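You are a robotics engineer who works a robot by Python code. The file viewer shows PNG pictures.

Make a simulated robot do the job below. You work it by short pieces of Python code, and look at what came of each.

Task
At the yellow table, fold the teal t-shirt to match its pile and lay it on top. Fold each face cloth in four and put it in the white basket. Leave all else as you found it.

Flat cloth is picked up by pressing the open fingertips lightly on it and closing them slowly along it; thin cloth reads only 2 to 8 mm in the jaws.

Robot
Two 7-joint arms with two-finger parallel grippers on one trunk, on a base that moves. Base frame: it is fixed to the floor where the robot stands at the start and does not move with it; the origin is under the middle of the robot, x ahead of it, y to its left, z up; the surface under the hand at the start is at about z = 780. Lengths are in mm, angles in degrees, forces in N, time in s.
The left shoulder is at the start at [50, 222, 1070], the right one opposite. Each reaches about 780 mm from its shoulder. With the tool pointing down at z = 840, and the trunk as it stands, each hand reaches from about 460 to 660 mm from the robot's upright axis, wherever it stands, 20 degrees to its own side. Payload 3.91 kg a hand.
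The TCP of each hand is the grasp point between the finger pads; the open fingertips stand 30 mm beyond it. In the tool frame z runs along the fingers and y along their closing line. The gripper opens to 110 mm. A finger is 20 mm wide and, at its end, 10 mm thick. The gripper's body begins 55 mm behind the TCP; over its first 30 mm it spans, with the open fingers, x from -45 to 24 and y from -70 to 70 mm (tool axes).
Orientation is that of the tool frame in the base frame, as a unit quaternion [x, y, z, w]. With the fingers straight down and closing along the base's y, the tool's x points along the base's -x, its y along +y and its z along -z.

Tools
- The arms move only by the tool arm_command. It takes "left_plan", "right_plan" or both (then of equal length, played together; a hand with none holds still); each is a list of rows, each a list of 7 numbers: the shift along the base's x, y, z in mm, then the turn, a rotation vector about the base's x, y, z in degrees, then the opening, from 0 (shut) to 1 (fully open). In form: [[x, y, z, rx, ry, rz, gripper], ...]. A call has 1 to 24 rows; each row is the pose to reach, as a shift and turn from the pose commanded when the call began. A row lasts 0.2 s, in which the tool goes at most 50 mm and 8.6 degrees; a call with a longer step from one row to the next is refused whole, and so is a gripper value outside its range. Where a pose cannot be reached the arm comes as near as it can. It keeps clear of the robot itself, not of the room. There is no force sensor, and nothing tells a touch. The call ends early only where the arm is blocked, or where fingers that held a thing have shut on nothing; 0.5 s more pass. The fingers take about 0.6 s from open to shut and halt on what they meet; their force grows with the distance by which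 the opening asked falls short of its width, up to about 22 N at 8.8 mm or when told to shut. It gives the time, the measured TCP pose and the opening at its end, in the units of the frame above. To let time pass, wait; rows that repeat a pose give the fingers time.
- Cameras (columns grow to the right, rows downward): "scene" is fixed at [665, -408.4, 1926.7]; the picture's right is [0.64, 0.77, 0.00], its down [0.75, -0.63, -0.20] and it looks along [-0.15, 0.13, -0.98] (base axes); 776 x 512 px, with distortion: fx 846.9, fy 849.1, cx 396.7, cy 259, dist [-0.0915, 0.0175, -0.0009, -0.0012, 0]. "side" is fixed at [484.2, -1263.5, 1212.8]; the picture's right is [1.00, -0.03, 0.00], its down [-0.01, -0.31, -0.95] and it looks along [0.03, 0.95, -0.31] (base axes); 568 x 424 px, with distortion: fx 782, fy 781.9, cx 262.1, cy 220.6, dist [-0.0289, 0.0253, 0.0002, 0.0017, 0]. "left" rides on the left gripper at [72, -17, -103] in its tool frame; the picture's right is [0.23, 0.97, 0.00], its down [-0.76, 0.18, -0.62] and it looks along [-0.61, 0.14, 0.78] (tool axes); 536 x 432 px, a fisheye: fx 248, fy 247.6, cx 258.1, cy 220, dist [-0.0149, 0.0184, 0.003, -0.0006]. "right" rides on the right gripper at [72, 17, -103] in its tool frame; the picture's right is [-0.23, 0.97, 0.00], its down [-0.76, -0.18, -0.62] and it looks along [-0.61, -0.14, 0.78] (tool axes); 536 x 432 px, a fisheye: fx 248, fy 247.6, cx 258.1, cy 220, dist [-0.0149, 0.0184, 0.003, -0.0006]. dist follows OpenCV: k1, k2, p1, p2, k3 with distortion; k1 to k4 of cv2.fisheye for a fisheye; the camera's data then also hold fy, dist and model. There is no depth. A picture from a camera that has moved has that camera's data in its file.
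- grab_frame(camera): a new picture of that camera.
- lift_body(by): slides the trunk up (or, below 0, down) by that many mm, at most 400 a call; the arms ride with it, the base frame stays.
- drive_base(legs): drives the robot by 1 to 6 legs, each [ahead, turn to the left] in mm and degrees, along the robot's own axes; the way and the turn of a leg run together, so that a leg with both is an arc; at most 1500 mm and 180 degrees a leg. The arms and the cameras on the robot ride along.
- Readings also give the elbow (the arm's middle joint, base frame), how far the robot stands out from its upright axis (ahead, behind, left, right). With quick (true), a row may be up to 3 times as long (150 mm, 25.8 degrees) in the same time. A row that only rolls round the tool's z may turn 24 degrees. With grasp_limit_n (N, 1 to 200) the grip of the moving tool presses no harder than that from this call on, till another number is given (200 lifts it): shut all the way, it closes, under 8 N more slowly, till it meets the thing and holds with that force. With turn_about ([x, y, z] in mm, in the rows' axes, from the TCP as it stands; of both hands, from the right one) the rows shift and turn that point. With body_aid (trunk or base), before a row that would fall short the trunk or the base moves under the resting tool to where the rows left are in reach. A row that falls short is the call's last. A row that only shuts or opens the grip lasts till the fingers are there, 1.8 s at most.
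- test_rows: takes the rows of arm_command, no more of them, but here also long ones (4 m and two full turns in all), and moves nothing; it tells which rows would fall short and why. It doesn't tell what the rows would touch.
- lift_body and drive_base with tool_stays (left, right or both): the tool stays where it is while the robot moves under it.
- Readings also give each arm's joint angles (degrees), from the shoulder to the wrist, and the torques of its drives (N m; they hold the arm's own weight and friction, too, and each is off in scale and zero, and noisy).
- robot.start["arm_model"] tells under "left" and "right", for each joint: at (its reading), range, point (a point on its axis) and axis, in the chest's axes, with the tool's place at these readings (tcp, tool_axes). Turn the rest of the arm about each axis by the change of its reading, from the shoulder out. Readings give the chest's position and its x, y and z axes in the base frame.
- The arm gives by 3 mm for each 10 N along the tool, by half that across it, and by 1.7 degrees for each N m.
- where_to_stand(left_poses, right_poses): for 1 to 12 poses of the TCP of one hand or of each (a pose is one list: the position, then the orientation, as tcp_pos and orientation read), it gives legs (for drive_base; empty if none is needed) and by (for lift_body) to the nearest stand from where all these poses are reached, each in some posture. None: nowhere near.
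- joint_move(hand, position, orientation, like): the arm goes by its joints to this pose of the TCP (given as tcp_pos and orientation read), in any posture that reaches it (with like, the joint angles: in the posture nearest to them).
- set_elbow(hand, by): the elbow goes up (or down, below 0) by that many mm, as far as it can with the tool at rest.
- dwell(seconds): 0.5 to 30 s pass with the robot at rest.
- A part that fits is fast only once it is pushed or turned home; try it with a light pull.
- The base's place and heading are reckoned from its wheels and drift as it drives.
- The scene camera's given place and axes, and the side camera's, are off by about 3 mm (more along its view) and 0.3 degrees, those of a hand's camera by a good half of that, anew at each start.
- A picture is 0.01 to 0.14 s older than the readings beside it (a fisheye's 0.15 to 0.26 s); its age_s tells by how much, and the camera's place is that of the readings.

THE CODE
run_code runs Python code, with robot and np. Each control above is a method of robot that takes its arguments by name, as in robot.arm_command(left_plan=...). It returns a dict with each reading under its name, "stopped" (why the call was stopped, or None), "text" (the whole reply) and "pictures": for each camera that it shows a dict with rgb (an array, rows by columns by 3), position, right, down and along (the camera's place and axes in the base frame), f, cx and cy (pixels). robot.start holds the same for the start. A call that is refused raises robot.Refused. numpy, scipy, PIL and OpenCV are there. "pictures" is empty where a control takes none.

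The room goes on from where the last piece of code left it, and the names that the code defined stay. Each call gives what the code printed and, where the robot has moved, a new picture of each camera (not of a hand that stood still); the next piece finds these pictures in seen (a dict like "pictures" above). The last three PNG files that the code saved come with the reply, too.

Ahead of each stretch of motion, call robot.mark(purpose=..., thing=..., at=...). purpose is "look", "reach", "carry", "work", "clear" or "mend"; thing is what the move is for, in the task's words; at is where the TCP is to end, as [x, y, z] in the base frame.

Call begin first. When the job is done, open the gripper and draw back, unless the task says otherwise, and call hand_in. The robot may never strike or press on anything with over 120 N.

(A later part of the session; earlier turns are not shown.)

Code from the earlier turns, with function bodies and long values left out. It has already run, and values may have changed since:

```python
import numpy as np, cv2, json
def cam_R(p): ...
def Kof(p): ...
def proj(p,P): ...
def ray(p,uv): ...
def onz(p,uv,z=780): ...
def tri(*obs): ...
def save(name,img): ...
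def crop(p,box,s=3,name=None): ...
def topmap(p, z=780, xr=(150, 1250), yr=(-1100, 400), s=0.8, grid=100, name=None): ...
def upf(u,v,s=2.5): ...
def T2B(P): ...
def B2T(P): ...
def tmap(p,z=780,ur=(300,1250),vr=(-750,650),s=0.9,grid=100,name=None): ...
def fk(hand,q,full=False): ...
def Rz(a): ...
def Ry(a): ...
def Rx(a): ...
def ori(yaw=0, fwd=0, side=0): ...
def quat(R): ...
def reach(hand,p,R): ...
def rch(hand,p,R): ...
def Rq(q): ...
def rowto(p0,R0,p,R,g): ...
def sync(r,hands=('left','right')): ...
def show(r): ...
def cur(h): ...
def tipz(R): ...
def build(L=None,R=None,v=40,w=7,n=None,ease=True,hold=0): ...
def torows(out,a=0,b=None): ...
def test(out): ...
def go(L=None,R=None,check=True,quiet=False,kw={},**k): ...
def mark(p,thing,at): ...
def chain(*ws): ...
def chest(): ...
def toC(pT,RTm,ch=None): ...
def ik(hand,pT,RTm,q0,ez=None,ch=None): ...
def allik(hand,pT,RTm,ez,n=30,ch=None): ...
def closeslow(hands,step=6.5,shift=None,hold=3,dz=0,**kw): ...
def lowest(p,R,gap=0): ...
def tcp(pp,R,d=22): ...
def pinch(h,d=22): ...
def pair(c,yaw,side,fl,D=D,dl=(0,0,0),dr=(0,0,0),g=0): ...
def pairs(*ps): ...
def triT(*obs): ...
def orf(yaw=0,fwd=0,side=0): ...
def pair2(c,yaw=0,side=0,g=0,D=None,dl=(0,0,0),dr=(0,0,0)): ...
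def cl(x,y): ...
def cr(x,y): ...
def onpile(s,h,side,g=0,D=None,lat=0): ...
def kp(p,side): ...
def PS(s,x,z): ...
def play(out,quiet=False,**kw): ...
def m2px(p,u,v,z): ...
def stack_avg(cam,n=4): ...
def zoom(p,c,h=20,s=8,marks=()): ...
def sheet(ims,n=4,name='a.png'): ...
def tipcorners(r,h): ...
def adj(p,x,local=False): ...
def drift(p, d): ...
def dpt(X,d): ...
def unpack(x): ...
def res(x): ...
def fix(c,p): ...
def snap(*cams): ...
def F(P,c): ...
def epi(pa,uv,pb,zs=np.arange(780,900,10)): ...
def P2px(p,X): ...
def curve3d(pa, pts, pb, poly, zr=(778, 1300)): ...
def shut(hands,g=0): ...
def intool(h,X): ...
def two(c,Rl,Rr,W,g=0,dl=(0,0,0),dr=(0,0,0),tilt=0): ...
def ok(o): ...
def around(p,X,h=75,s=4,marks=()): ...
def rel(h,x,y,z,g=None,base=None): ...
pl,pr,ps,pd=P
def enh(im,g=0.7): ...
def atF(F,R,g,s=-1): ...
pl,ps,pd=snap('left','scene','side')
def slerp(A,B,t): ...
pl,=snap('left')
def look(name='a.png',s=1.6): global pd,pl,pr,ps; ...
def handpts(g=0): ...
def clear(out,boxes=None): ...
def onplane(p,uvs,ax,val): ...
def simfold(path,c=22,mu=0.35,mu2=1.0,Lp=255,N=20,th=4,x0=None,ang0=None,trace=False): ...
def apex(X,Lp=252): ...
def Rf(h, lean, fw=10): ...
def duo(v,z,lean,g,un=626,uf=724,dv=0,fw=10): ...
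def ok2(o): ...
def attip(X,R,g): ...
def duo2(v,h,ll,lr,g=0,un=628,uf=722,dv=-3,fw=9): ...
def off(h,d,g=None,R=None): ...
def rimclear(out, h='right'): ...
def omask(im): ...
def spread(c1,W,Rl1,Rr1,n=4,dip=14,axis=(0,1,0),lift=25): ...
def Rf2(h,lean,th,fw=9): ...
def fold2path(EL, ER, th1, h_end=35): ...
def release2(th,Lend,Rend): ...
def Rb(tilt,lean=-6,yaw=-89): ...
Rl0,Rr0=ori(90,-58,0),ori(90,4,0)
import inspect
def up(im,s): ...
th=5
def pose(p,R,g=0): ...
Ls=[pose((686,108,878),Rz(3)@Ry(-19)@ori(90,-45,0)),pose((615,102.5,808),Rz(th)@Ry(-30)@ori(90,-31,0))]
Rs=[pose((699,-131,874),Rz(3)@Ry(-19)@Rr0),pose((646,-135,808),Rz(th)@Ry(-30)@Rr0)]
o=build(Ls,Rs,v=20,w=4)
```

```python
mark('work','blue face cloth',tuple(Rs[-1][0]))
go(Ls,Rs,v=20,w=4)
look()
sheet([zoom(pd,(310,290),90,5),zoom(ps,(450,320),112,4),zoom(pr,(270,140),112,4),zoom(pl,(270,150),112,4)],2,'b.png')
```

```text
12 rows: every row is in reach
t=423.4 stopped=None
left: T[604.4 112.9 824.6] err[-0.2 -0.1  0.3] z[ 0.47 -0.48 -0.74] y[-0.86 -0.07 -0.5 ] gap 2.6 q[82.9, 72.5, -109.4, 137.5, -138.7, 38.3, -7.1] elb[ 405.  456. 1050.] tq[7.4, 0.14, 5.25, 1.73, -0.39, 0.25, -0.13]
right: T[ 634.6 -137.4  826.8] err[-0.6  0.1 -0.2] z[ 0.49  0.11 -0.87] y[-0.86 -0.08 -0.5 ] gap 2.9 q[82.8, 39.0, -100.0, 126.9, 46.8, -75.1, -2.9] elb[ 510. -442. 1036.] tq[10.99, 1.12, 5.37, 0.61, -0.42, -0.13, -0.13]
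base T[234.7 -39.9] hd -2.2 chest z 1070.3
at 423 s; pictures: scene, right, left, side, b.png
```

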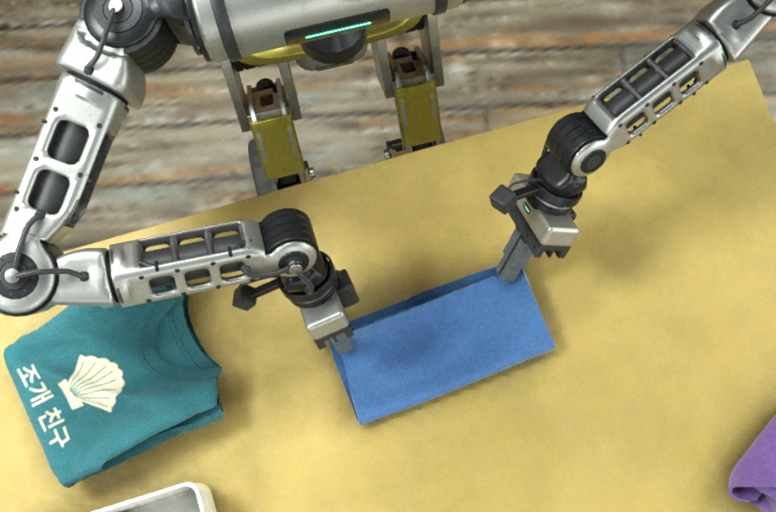

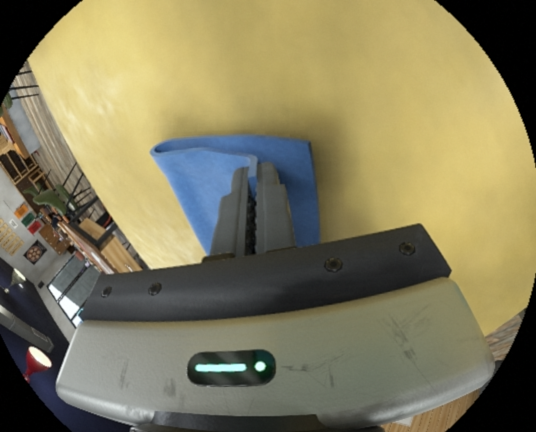

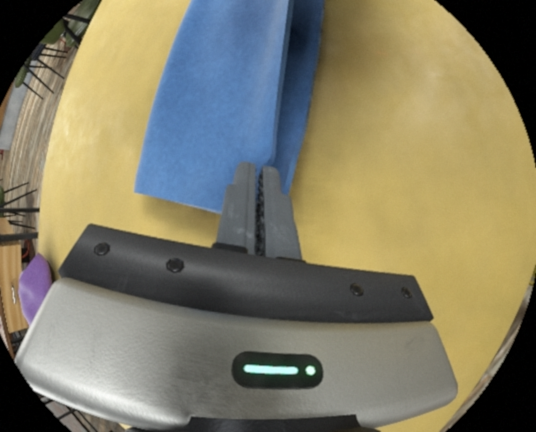

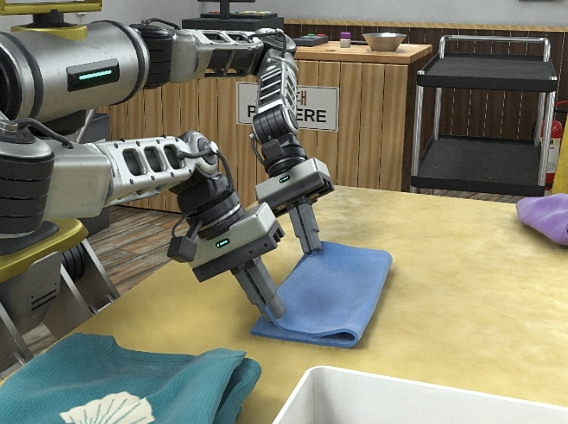

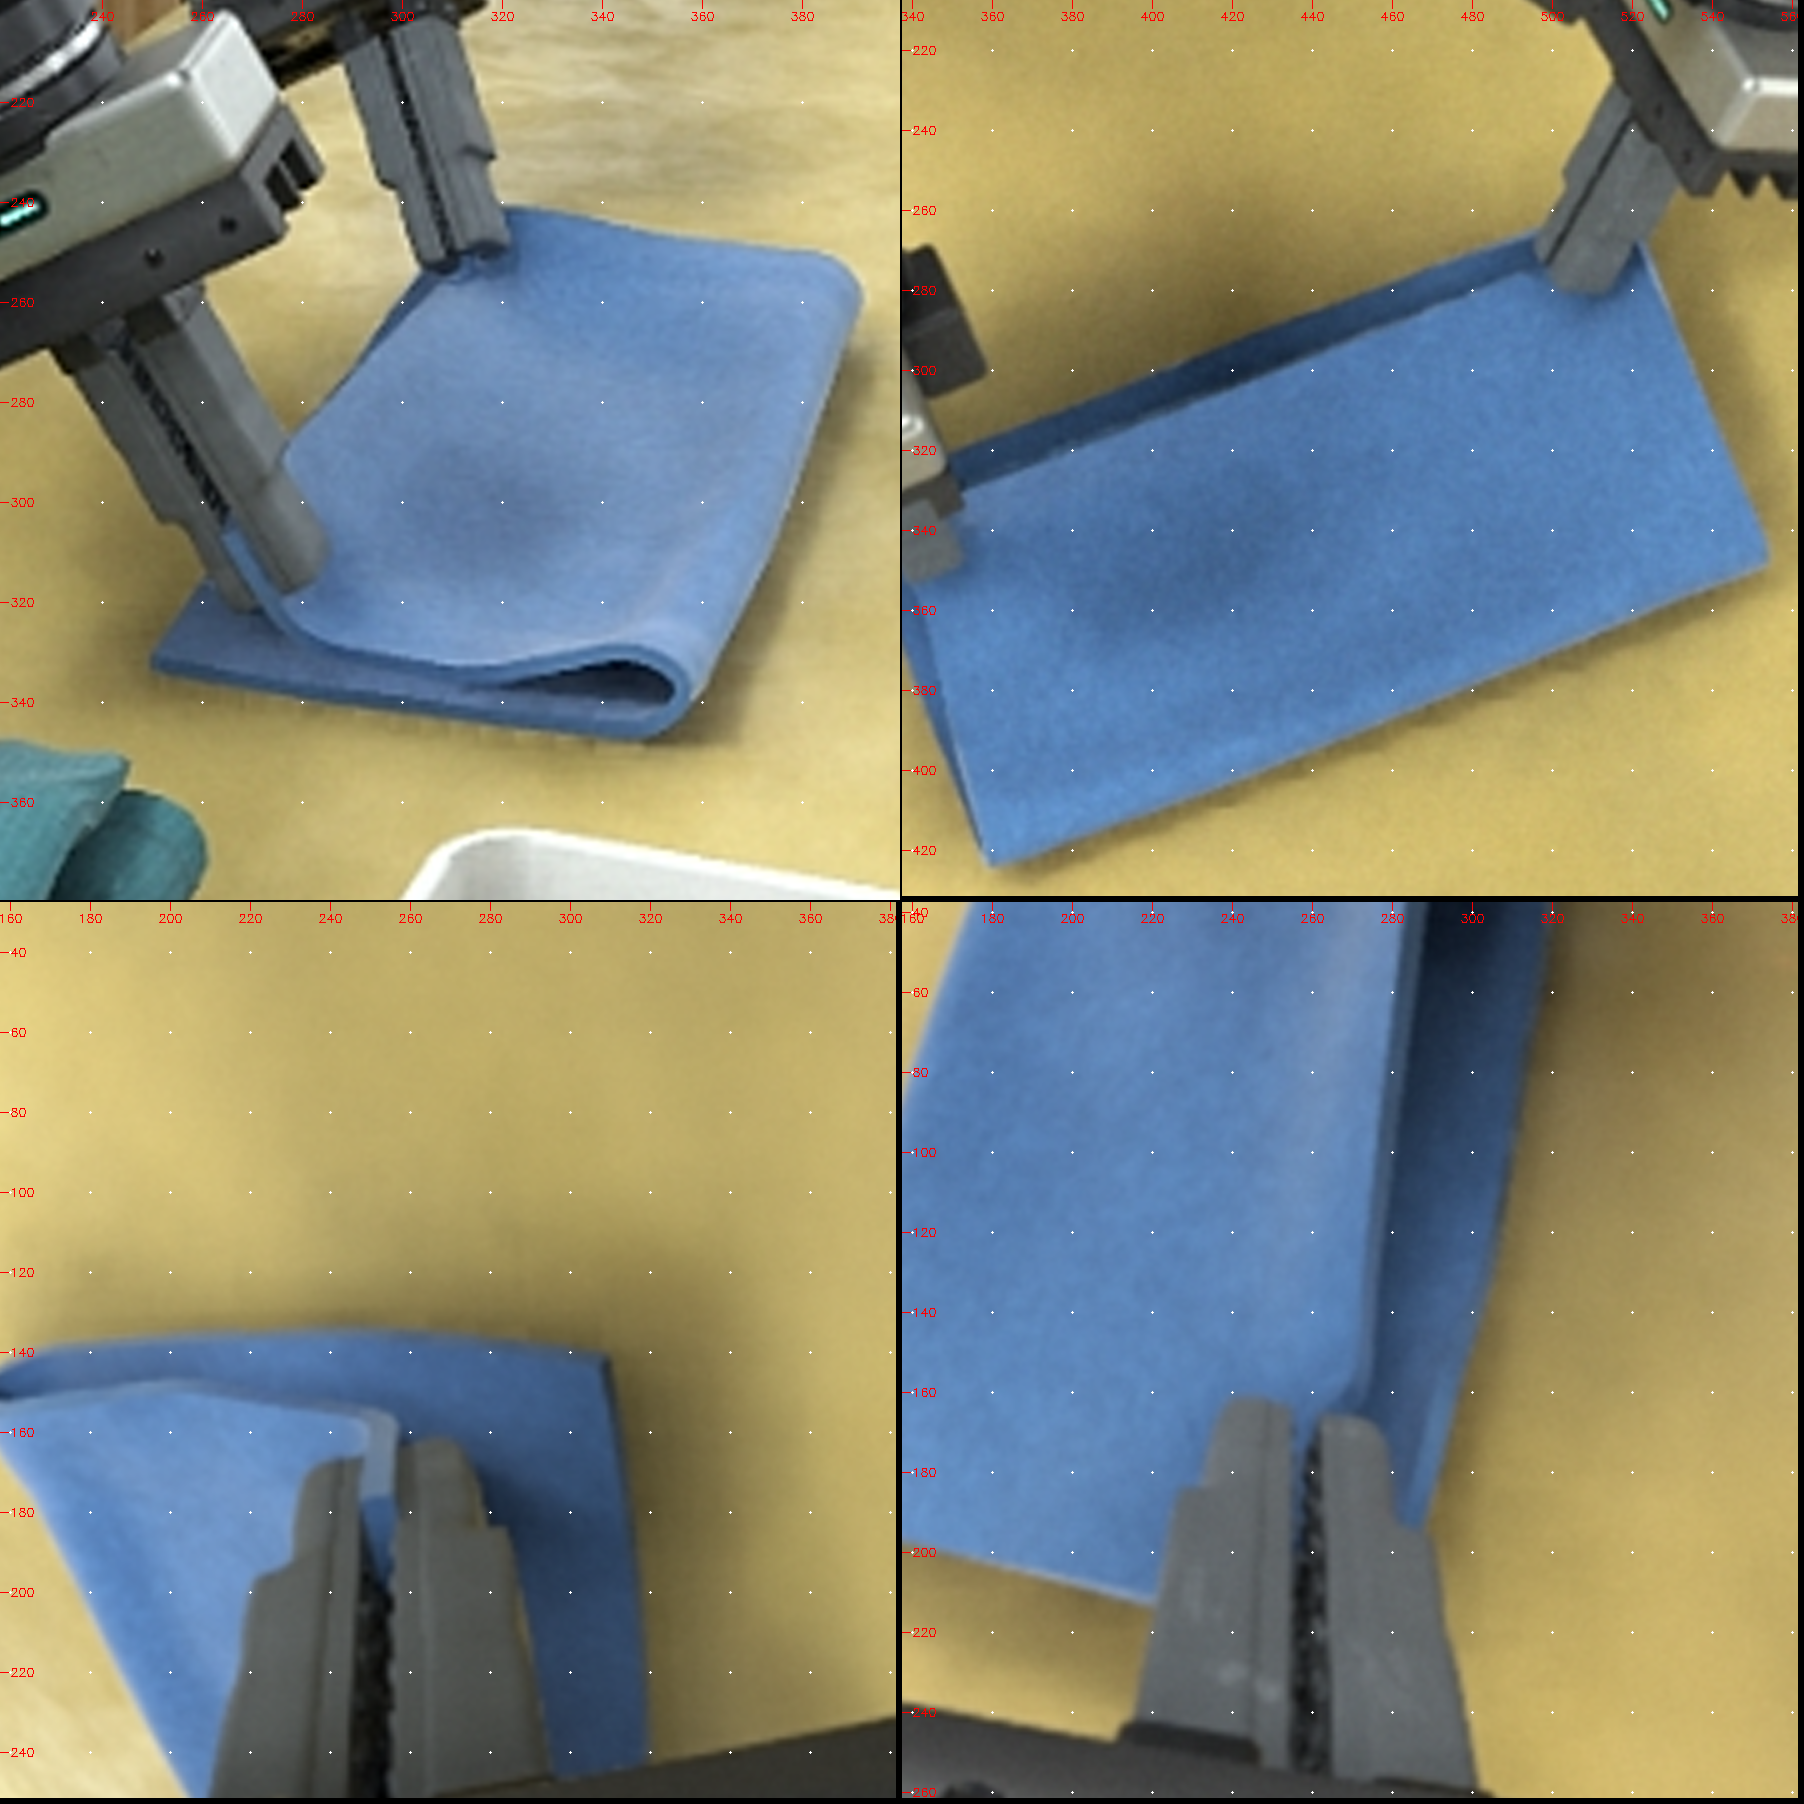

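```python
print(onplane(ps,[(554,348),(360,424)],2,792).round(),onplane(ps,[(523,267)],2,812).round())
for n in ('l1','l2','l3','r1','r2','r3','l4','r4'):
    if n in globals():
        x=globals()[n]
        try: print(n,np.round(x[0]),np.round(x[1],2).tolist(),x[2])
        except Exception as e: print(n,x)
def relhalf(th,nearc,farc,fl=-28):
    p=pinch('left'); Z=Rz(th); eu,ev=Z[:,0],Z[:,1]
    A1=Z@Ry(-27)@ori(90,fl,0); A2=Z@Ry(-18)@ori(90,fl+2,0)
    HL,HR=Rf2('left',0,th),Rf2('right',0,th)
    hl=np.array([*farc,822.])-18*eu-28*ev; hr=np.array([*nearc,822.])+15*eu-28*ev
    A3=slerp(A2,HL,.5); B3=slerp(cur('right')[1],HR,.5)
    Ls=[(tcp(p+[-2,2,5],A1),A1,20),(tcp(p+[-16,16,38],A2),A2,26),(np.array([655,165,900.]),A3,40),attip(hl,HL,46)]
    Rs=[rel('right',0,0,-6,20),rel('right',0,0,-45,26),(np.array([585,-25,900.]),B3,40),attip(hr,HR,46)]
    return Ls,Rs
Ls,Rs=relhalf(5,(598,121),(733,132))
o=build(Ls,Rs,v=36,w=7); print(ok2(o),clear(o))
def hh(o):
    m=1e9
    for (p,A,g),(q,B,k) in zip(o['left'],o['right']):
        X=np.vstack([p+s@A.T for s in handpts(g*110)]); Y=np.vstack([q+s@B.T for s in handpts(k*110)])
        m=min(m,np.linalg.norm(X[:,None]-Y[None],axis=2).min())
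    return round(m)
print(hh(o))
```

```text
[[ 730.  135.  792.]
 [ 752. -143.  792.]] [[615. 124. 812.]]
l1 [598. 131. 833.] [[-0.18, -0.89, 0.41], [-0.91, 0.0, -0.41], [0.36, -0.45, -0.81]] 20
l2 [586. 145. 867.] [[-0.1, -0.95, 0.3], [-0.91, -0.03, -0.41], [0.4, -0.31, -0.86]] 26
l3 [655. 175. 900.] [[0.7, -0.66, 0.27], [-0.67, -0.74, -0.07], [0.24, -0.13, -0.96]] 45
r1 [ 617. -120.  831.] [[0.04, -0.87, 0.5], [-1.0, 0.0, 0.09], [-0.08, -0.5, -0.86]] 20
r2 [ 598. -124.  865.] [[0.04, -0.87, 0.5], [-1.0, 0.0, 0.09], [-0.08, -0.5, -0.86]] 26
r3 [580. -15. 900.] [[-0.62, -0.7, 0.35], [-0.76, 0.65, -0.03], [-0.21, -0.29, -0.94]] 45
l4 [691. 131. 852.] [[0.98, 0.14, -0.15], [0.14, -0.99, -0.02], [-0.16, 0.0, -0.99]] 46
r4 [591. 116. 852.] [[-0.98, -0.14, 0.16], [-0.14, 0.99, -0.01], [-0.16, -0.03, -0.99]] 46
(True, '18 rows: every row is in reach') {'left': {'tipz': 793, 'bodyz': 820, 'pile': 320, 'basket': 382}, 'right': {'tipz': 795, 'bodyz': 842, 'pile': 51, 'basket': 175}}
22
at 423 s; pictures: scene, side
```

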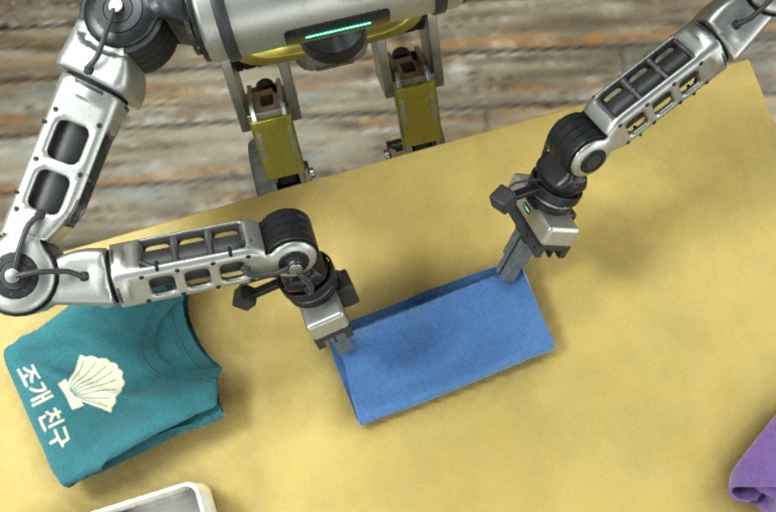

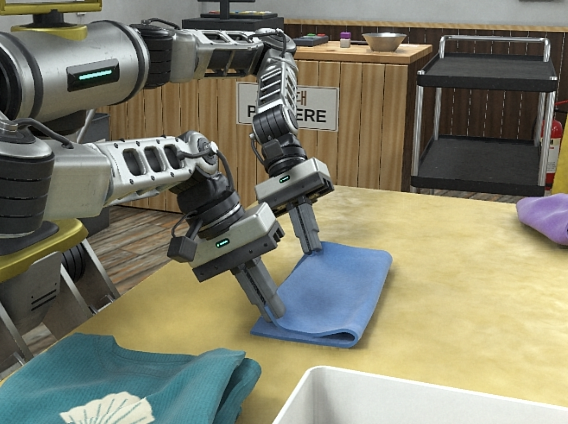

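```python
mark('clear','blue face cloth',tuple(Rs[1][0]))
go(Ls[:2],Rs[:2],v=14,w=5,quiet=True)
mark('reach','blue face cloth',tuple(Rs[-1][0]))
go(Ls[2:],Rs[2:],v=40,w=7.5)
look()
sheet([zoom(pd,(320,280),90,5),zoom(ps,(450,330),112,4),zoom(pr,(270,140),112,4),zoom(pl,(270,150),112,4)],2,'b.png')
```

```text
6 rows: every row is in reach
16 rows: every row is in reach
t=429.0 stopped=None
left: T[721.7 103.  851.6] err[-0.5  0.  -0. ] z[-0.15 -0.01 -0.99] y[ 0.08 -1.    0.  ] gap 46.7 q[96.8, 31.4, -106.5, 81.8, -74.8, 83.1, 54.3] elb[ 557.  312. 1096.] tq[15.8, -0.4, 6.48, -0.57, 0.0, 0.29, -0.13]
right: T[610.   93.2 851.6] err[-0.7 -0.8 -0. ] z[ 0.16  0.01 -0.99] y[-0.09  1.   -0.  ] gap 45.8 q[78.7, -10.9, -85.0, 81.9, 69.0, -94.6, 83.9] elb[ 560. -196. 1016.] tq[12.32, -0.99, 5.54, 1.41, -0.14, 0.1, -0.1]
base T[234.7 -39.9] hd -2.2 chest z 1070.7
at 429 s; pictures: scene, right, left, side, b.png
```

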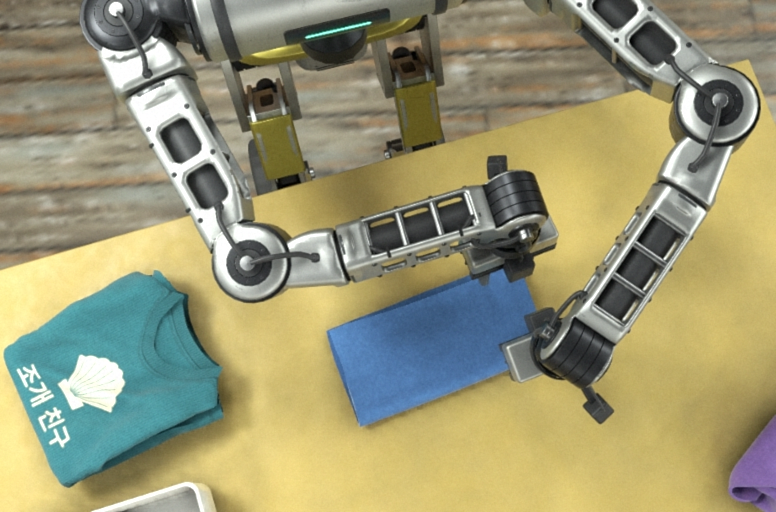

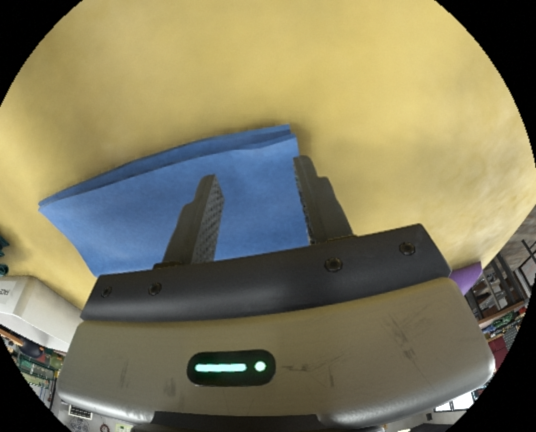

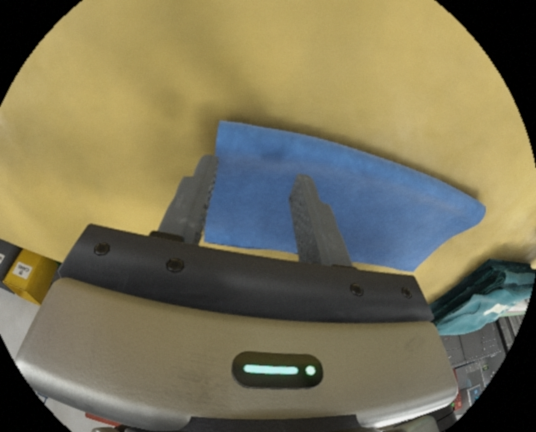

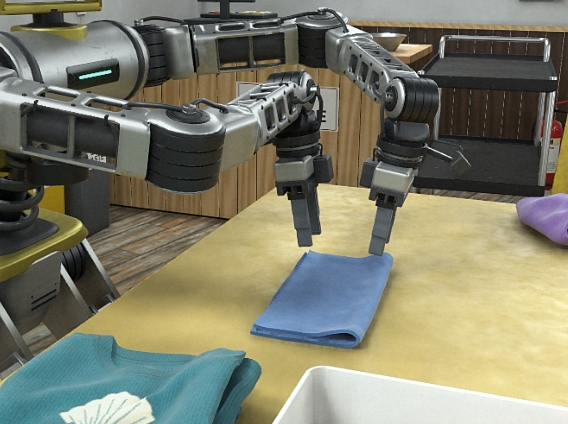

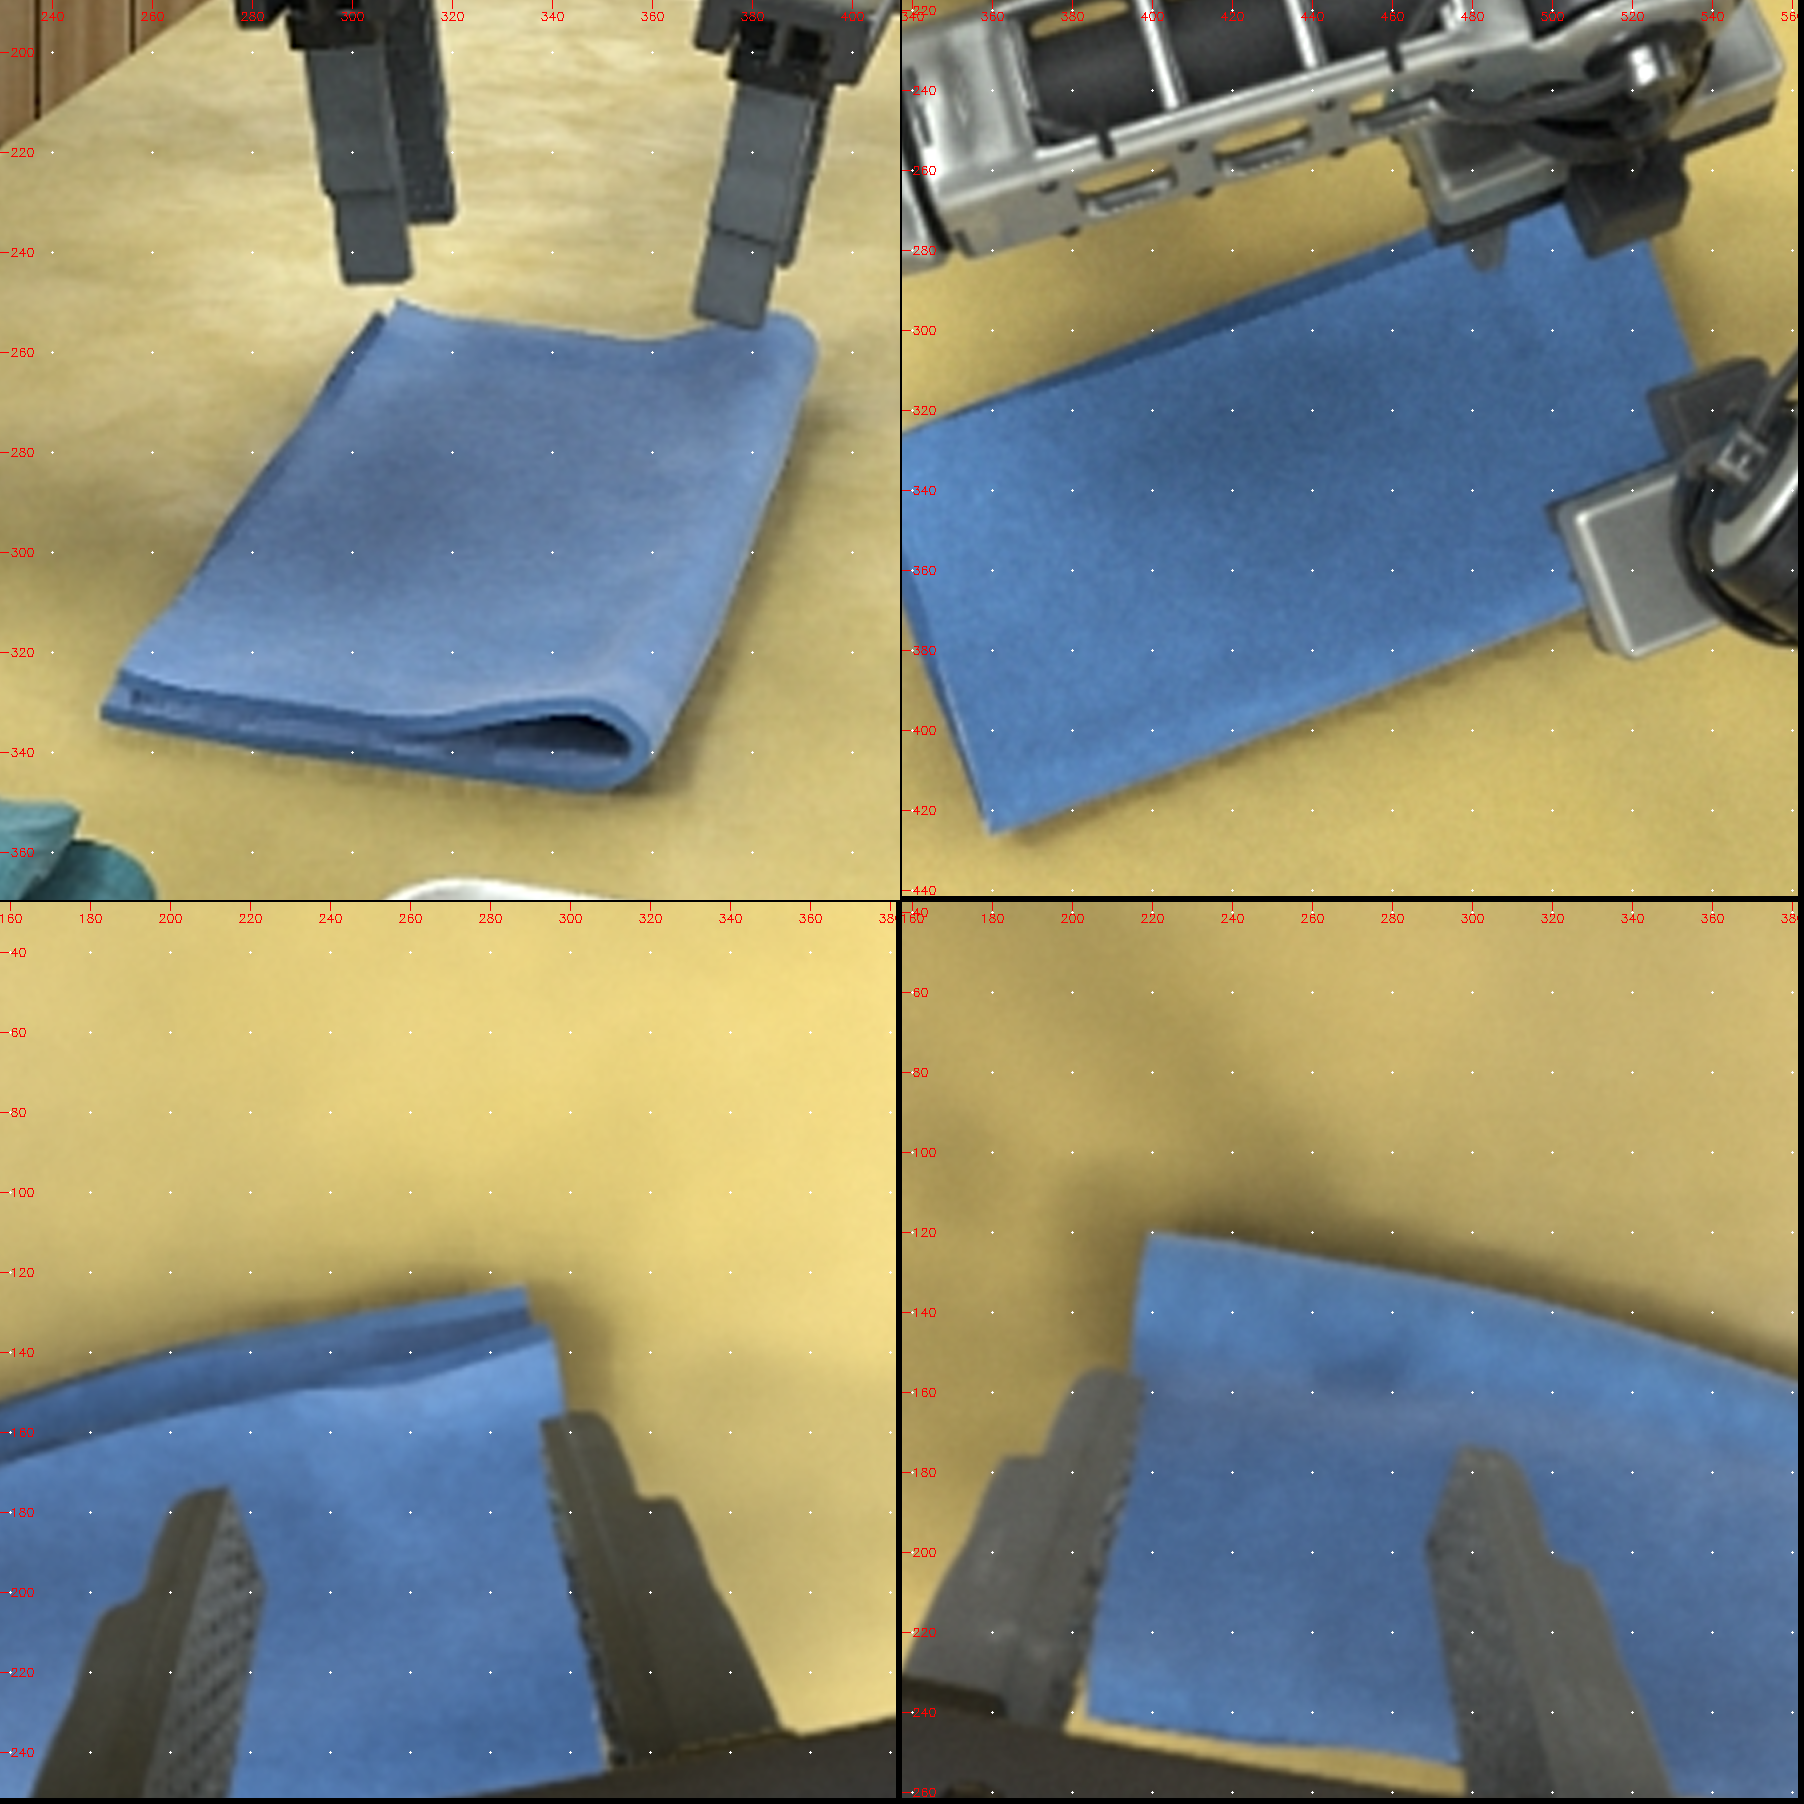

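```python
print('low near',triT((pr,(289,124)),(pd,(305,252))))
print('top near',triT((pr,(294.5,133)),(pd,(309,250)),(pl,(204,241))))
print('far',onplane(pl,[(219,120),(215,150)],2,795).round(1), 'near edges',onplane(pr,[(289,124),(210,138),(294.5,133),(240,149),(190,157),(308,242)],2,789).round(1))
print('right end',onplane(ps,[(360,425),(327,331),(332,329)],2,788).round(1),triT((pd,(250,332)),(pr,(39,207))),triT((pd,(253.5,325)),(ps,(331,330))))
save('a.png',np.hstack([tmap(pr,788,(560,800),(-190,180),2.4,20),tmap(pl,790,(560,800),(-190,180),2.4,20)]))
```

```text
low near (array([597.4, 120.5, 790.2]), [[0.6, 0.9], [-0.5, 0.2]])
top near (array([603.8, 123. , 792.3]), [[-0.4, 1.1], [-0.1, 0.9], [-1.0, 1.1]])
far [[738.3 134.1 795. ]
 [714.9 131.5 795. ]] near edges [[597.2 120.3 789. ]
 [599.3  64.9 789. ]
 [604.7 123.7 789. ]
 [612.3  84.  789. ]
 [611.9  46.2 789. ]
 [732.1 133.9 789. ]]
right end [[ 753.6 -144.   788. ]
 [ 620.8 -152.5  788. ]
 [ 620.1 -145.3  788. ]] (array([ 624.8, -157.2,  785.6]), [[2.9, -0.0], [-2.3, -1.9]]) (array([ 621.3, -146.9,  789.8]), [[-0.0, -0.0], [0.0, 0.1]])
at 429 s; pictures: a.png
```

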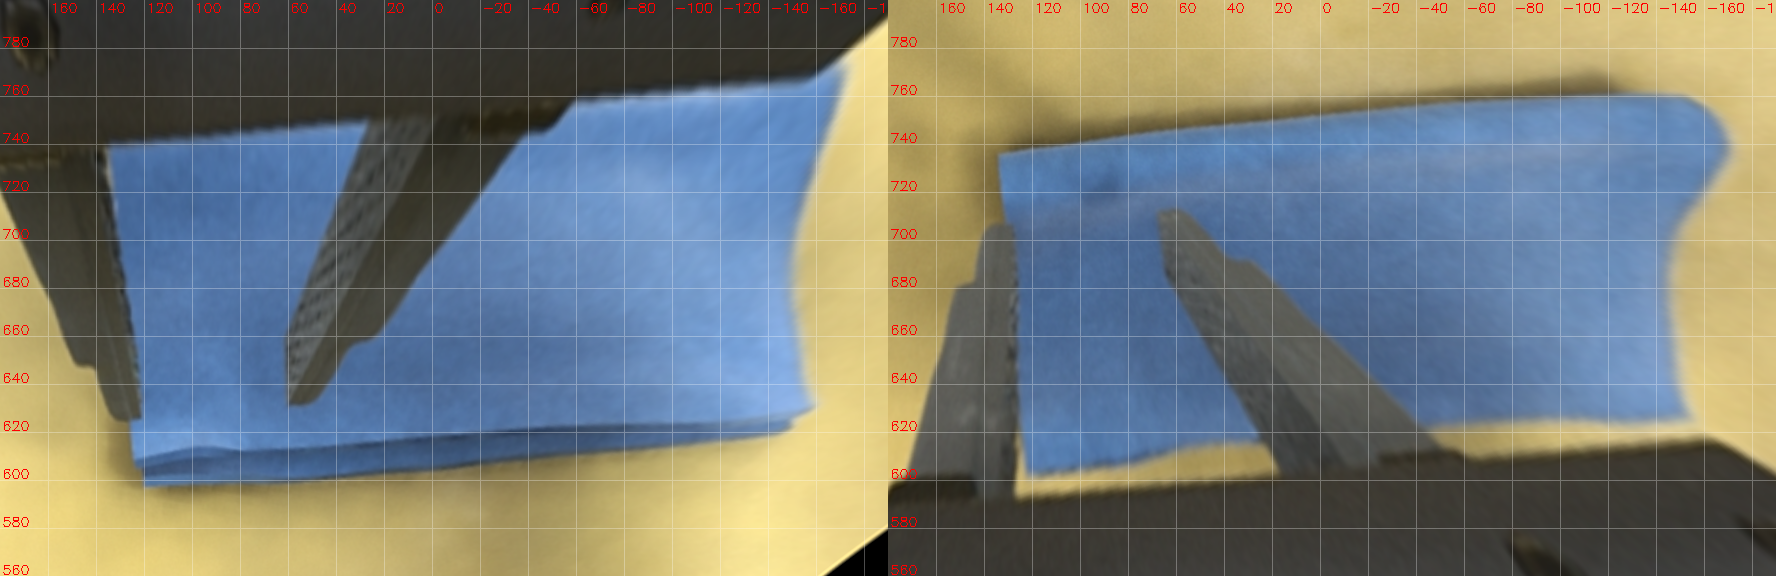

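```python
th=5
HL,HR=Rf2('left',0,th),Rf2('right',0,th)
Lg=attip((720,103.8,786.3),HL,47); Rg=attip((620,95,785.3),HR,47)
o=build([Lg],[Rg],v=14,w=5); print(ok2(o),clear(o),hh(o))
mark('reach','blue face cloth',tuple(Rg[0]))
go([Lg],[Rg],v=14,w=5,quiet=True)
closeslow(['left','right'],hold=0)
look()
sheet([zoom(pd,(340,260),60,7),zoom(ps,(490,320),70,6),zoom(pr,(260,160),70,6),zoom(pl,(260,160),70,6)],2,'b.png')
```

```text
(True, '5 rows: every row is in reach') {'left': {'tipz': 785, 'bodyz': 866, 'pile': 317, 'basket': 382}, 'right': {'tipz': 784, 'bodyz': 865, 'pile': 307, 'basket': 387}} 38
5 rows: every row is in reach
t=437.8 stopped=None
left: T[724.6 104.  818.5] err[-0.1 -0.2  2.6] z[-0.15 -0.02 -0.99] y[ 0.09 -1.    0.  ] gap 6.7 q[93.2, 30.5, -107.6, 79.8, -77.0, 79.9, 53.5] elb[ 559.  308. 1079.] tq[13.44, -0.54, 4.91, -0.57, -0.32, 0.26, -0.14]
right: T[615.4  94.5 817.6] err[ 0.1 -0.1  2.7] z[ 0.16  0.02 -0.99] y[-0.09  1.    0.01] gap 8.7 q[75.3, -10.9, -87.6, 79.5, 65.9, -90.9, 82.6] elb[ 556. -196.  998.] tq[9.17, -1.39, 3.45, 1.08, 0.34, -0.14, -0.06]
base T[234.7 -39.9] hd -2.2 chest z 1070.7
at 438 s; pictures: scene, right, left, side, b.png
```

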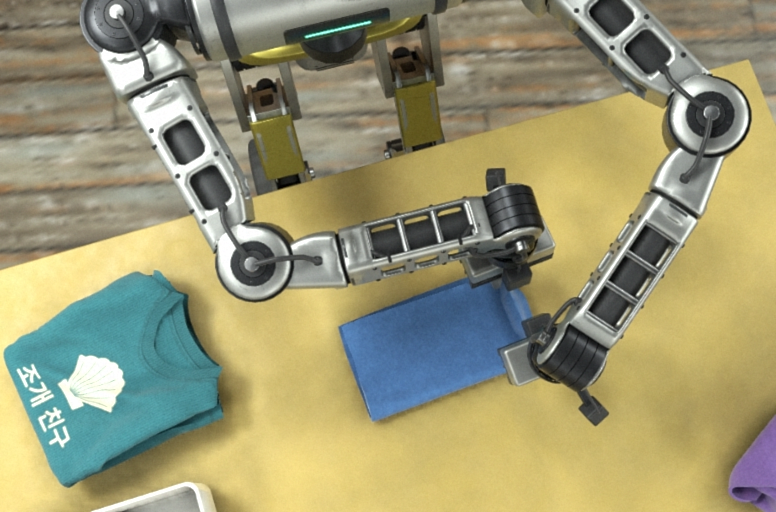

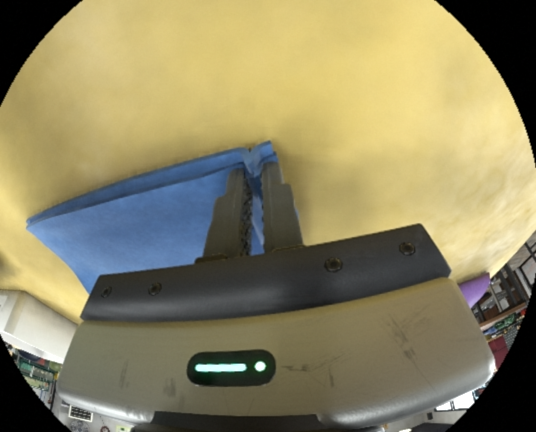

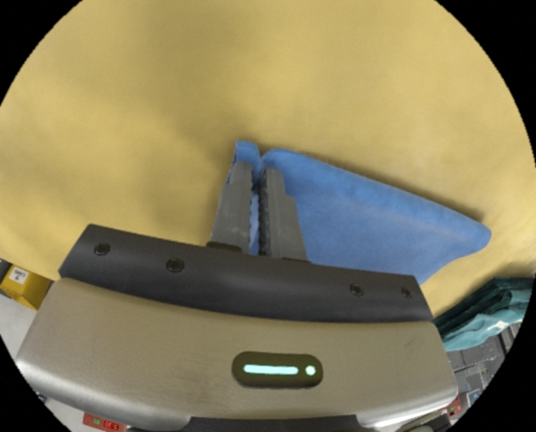

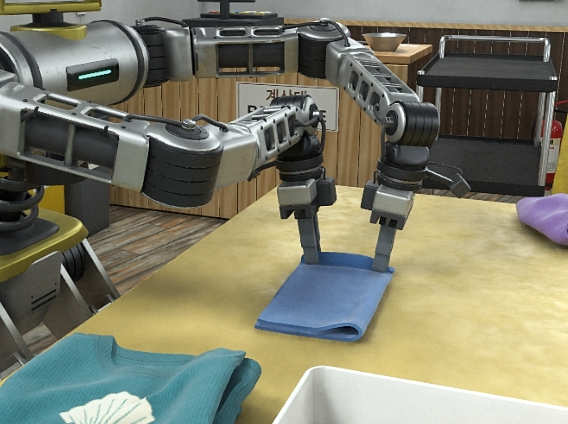

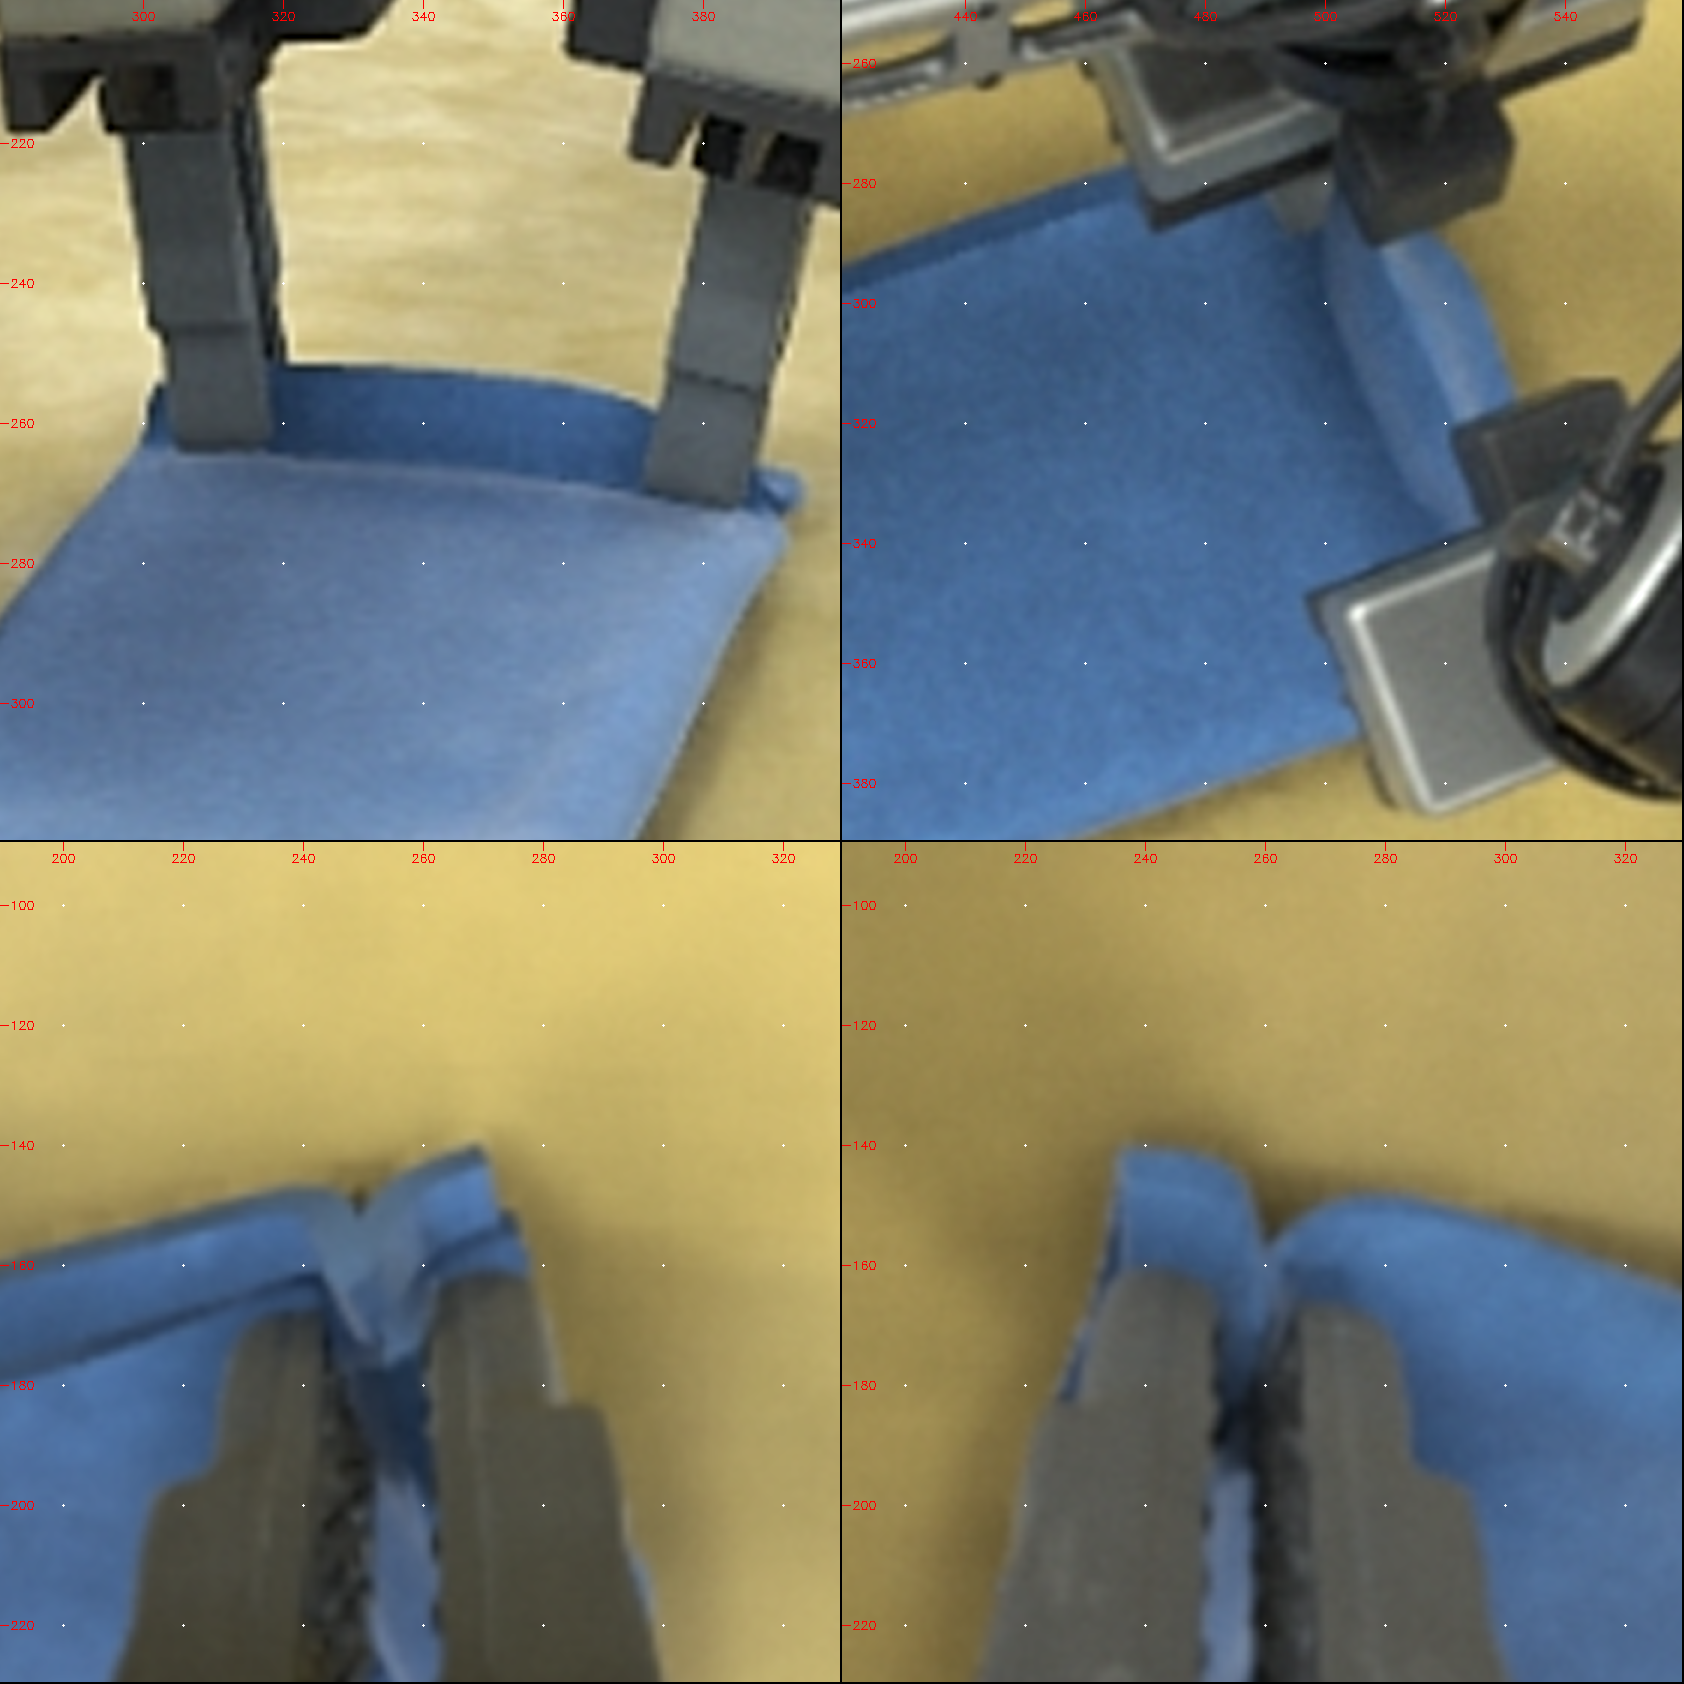

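```python
ev=Rz(th)[:,1]; Z=np.array([0,0,1.])
mark('work','blue face cloth',tuple(cur('right')[0]-17*ev+40*Z))
go([off('left',-17*ev+40*Z)],[off('right',-17*ev+40*Z)],v=14,w=5)
look()
sheet([zoom(pd,(330,280),84,5),zoom(ps,(420,350),105,4),zoom(pr,(230,170),105,4),zoom(pl,(290,170),105,4)],2,'b.png')
```

```text
5 rows: every row is in reach
t=439.5 stopped=None
left: T[725.7  87.6 856.3] err[-0.5  0.3  0.4] z[-0.15 -0.01 -0.99] y[ 0.09 -1.    0.  ] gap 4.6 q[96.5, 28.8, -105.5, 79.7, -74.6, 83.9, 55.4] elb[ 562.  299. 1096.] tq[15.67, -0.39, 6.35, -0.46, -0.11, 0.28, -0.11]
right: T[617.   77.6 855.2] err[ 0.2 -0.1  0.3] z[ 0.16  0.02 -0.99] y[-0.09  1.    0.  ] gap 8.1 q[79.4, -7.7, -84.7, 84.4, 69.9, -94.4, 83.4] elb[ 564. -212. 1019.] tq[11.78, -1.02, 5.36, 1.29, 0.03, 0.1, -0.02]
base T[234.7 -39.9] hd -2.2 chest z 1071.0
at 439 s; pictures: scene, right, left, side, b.png
```

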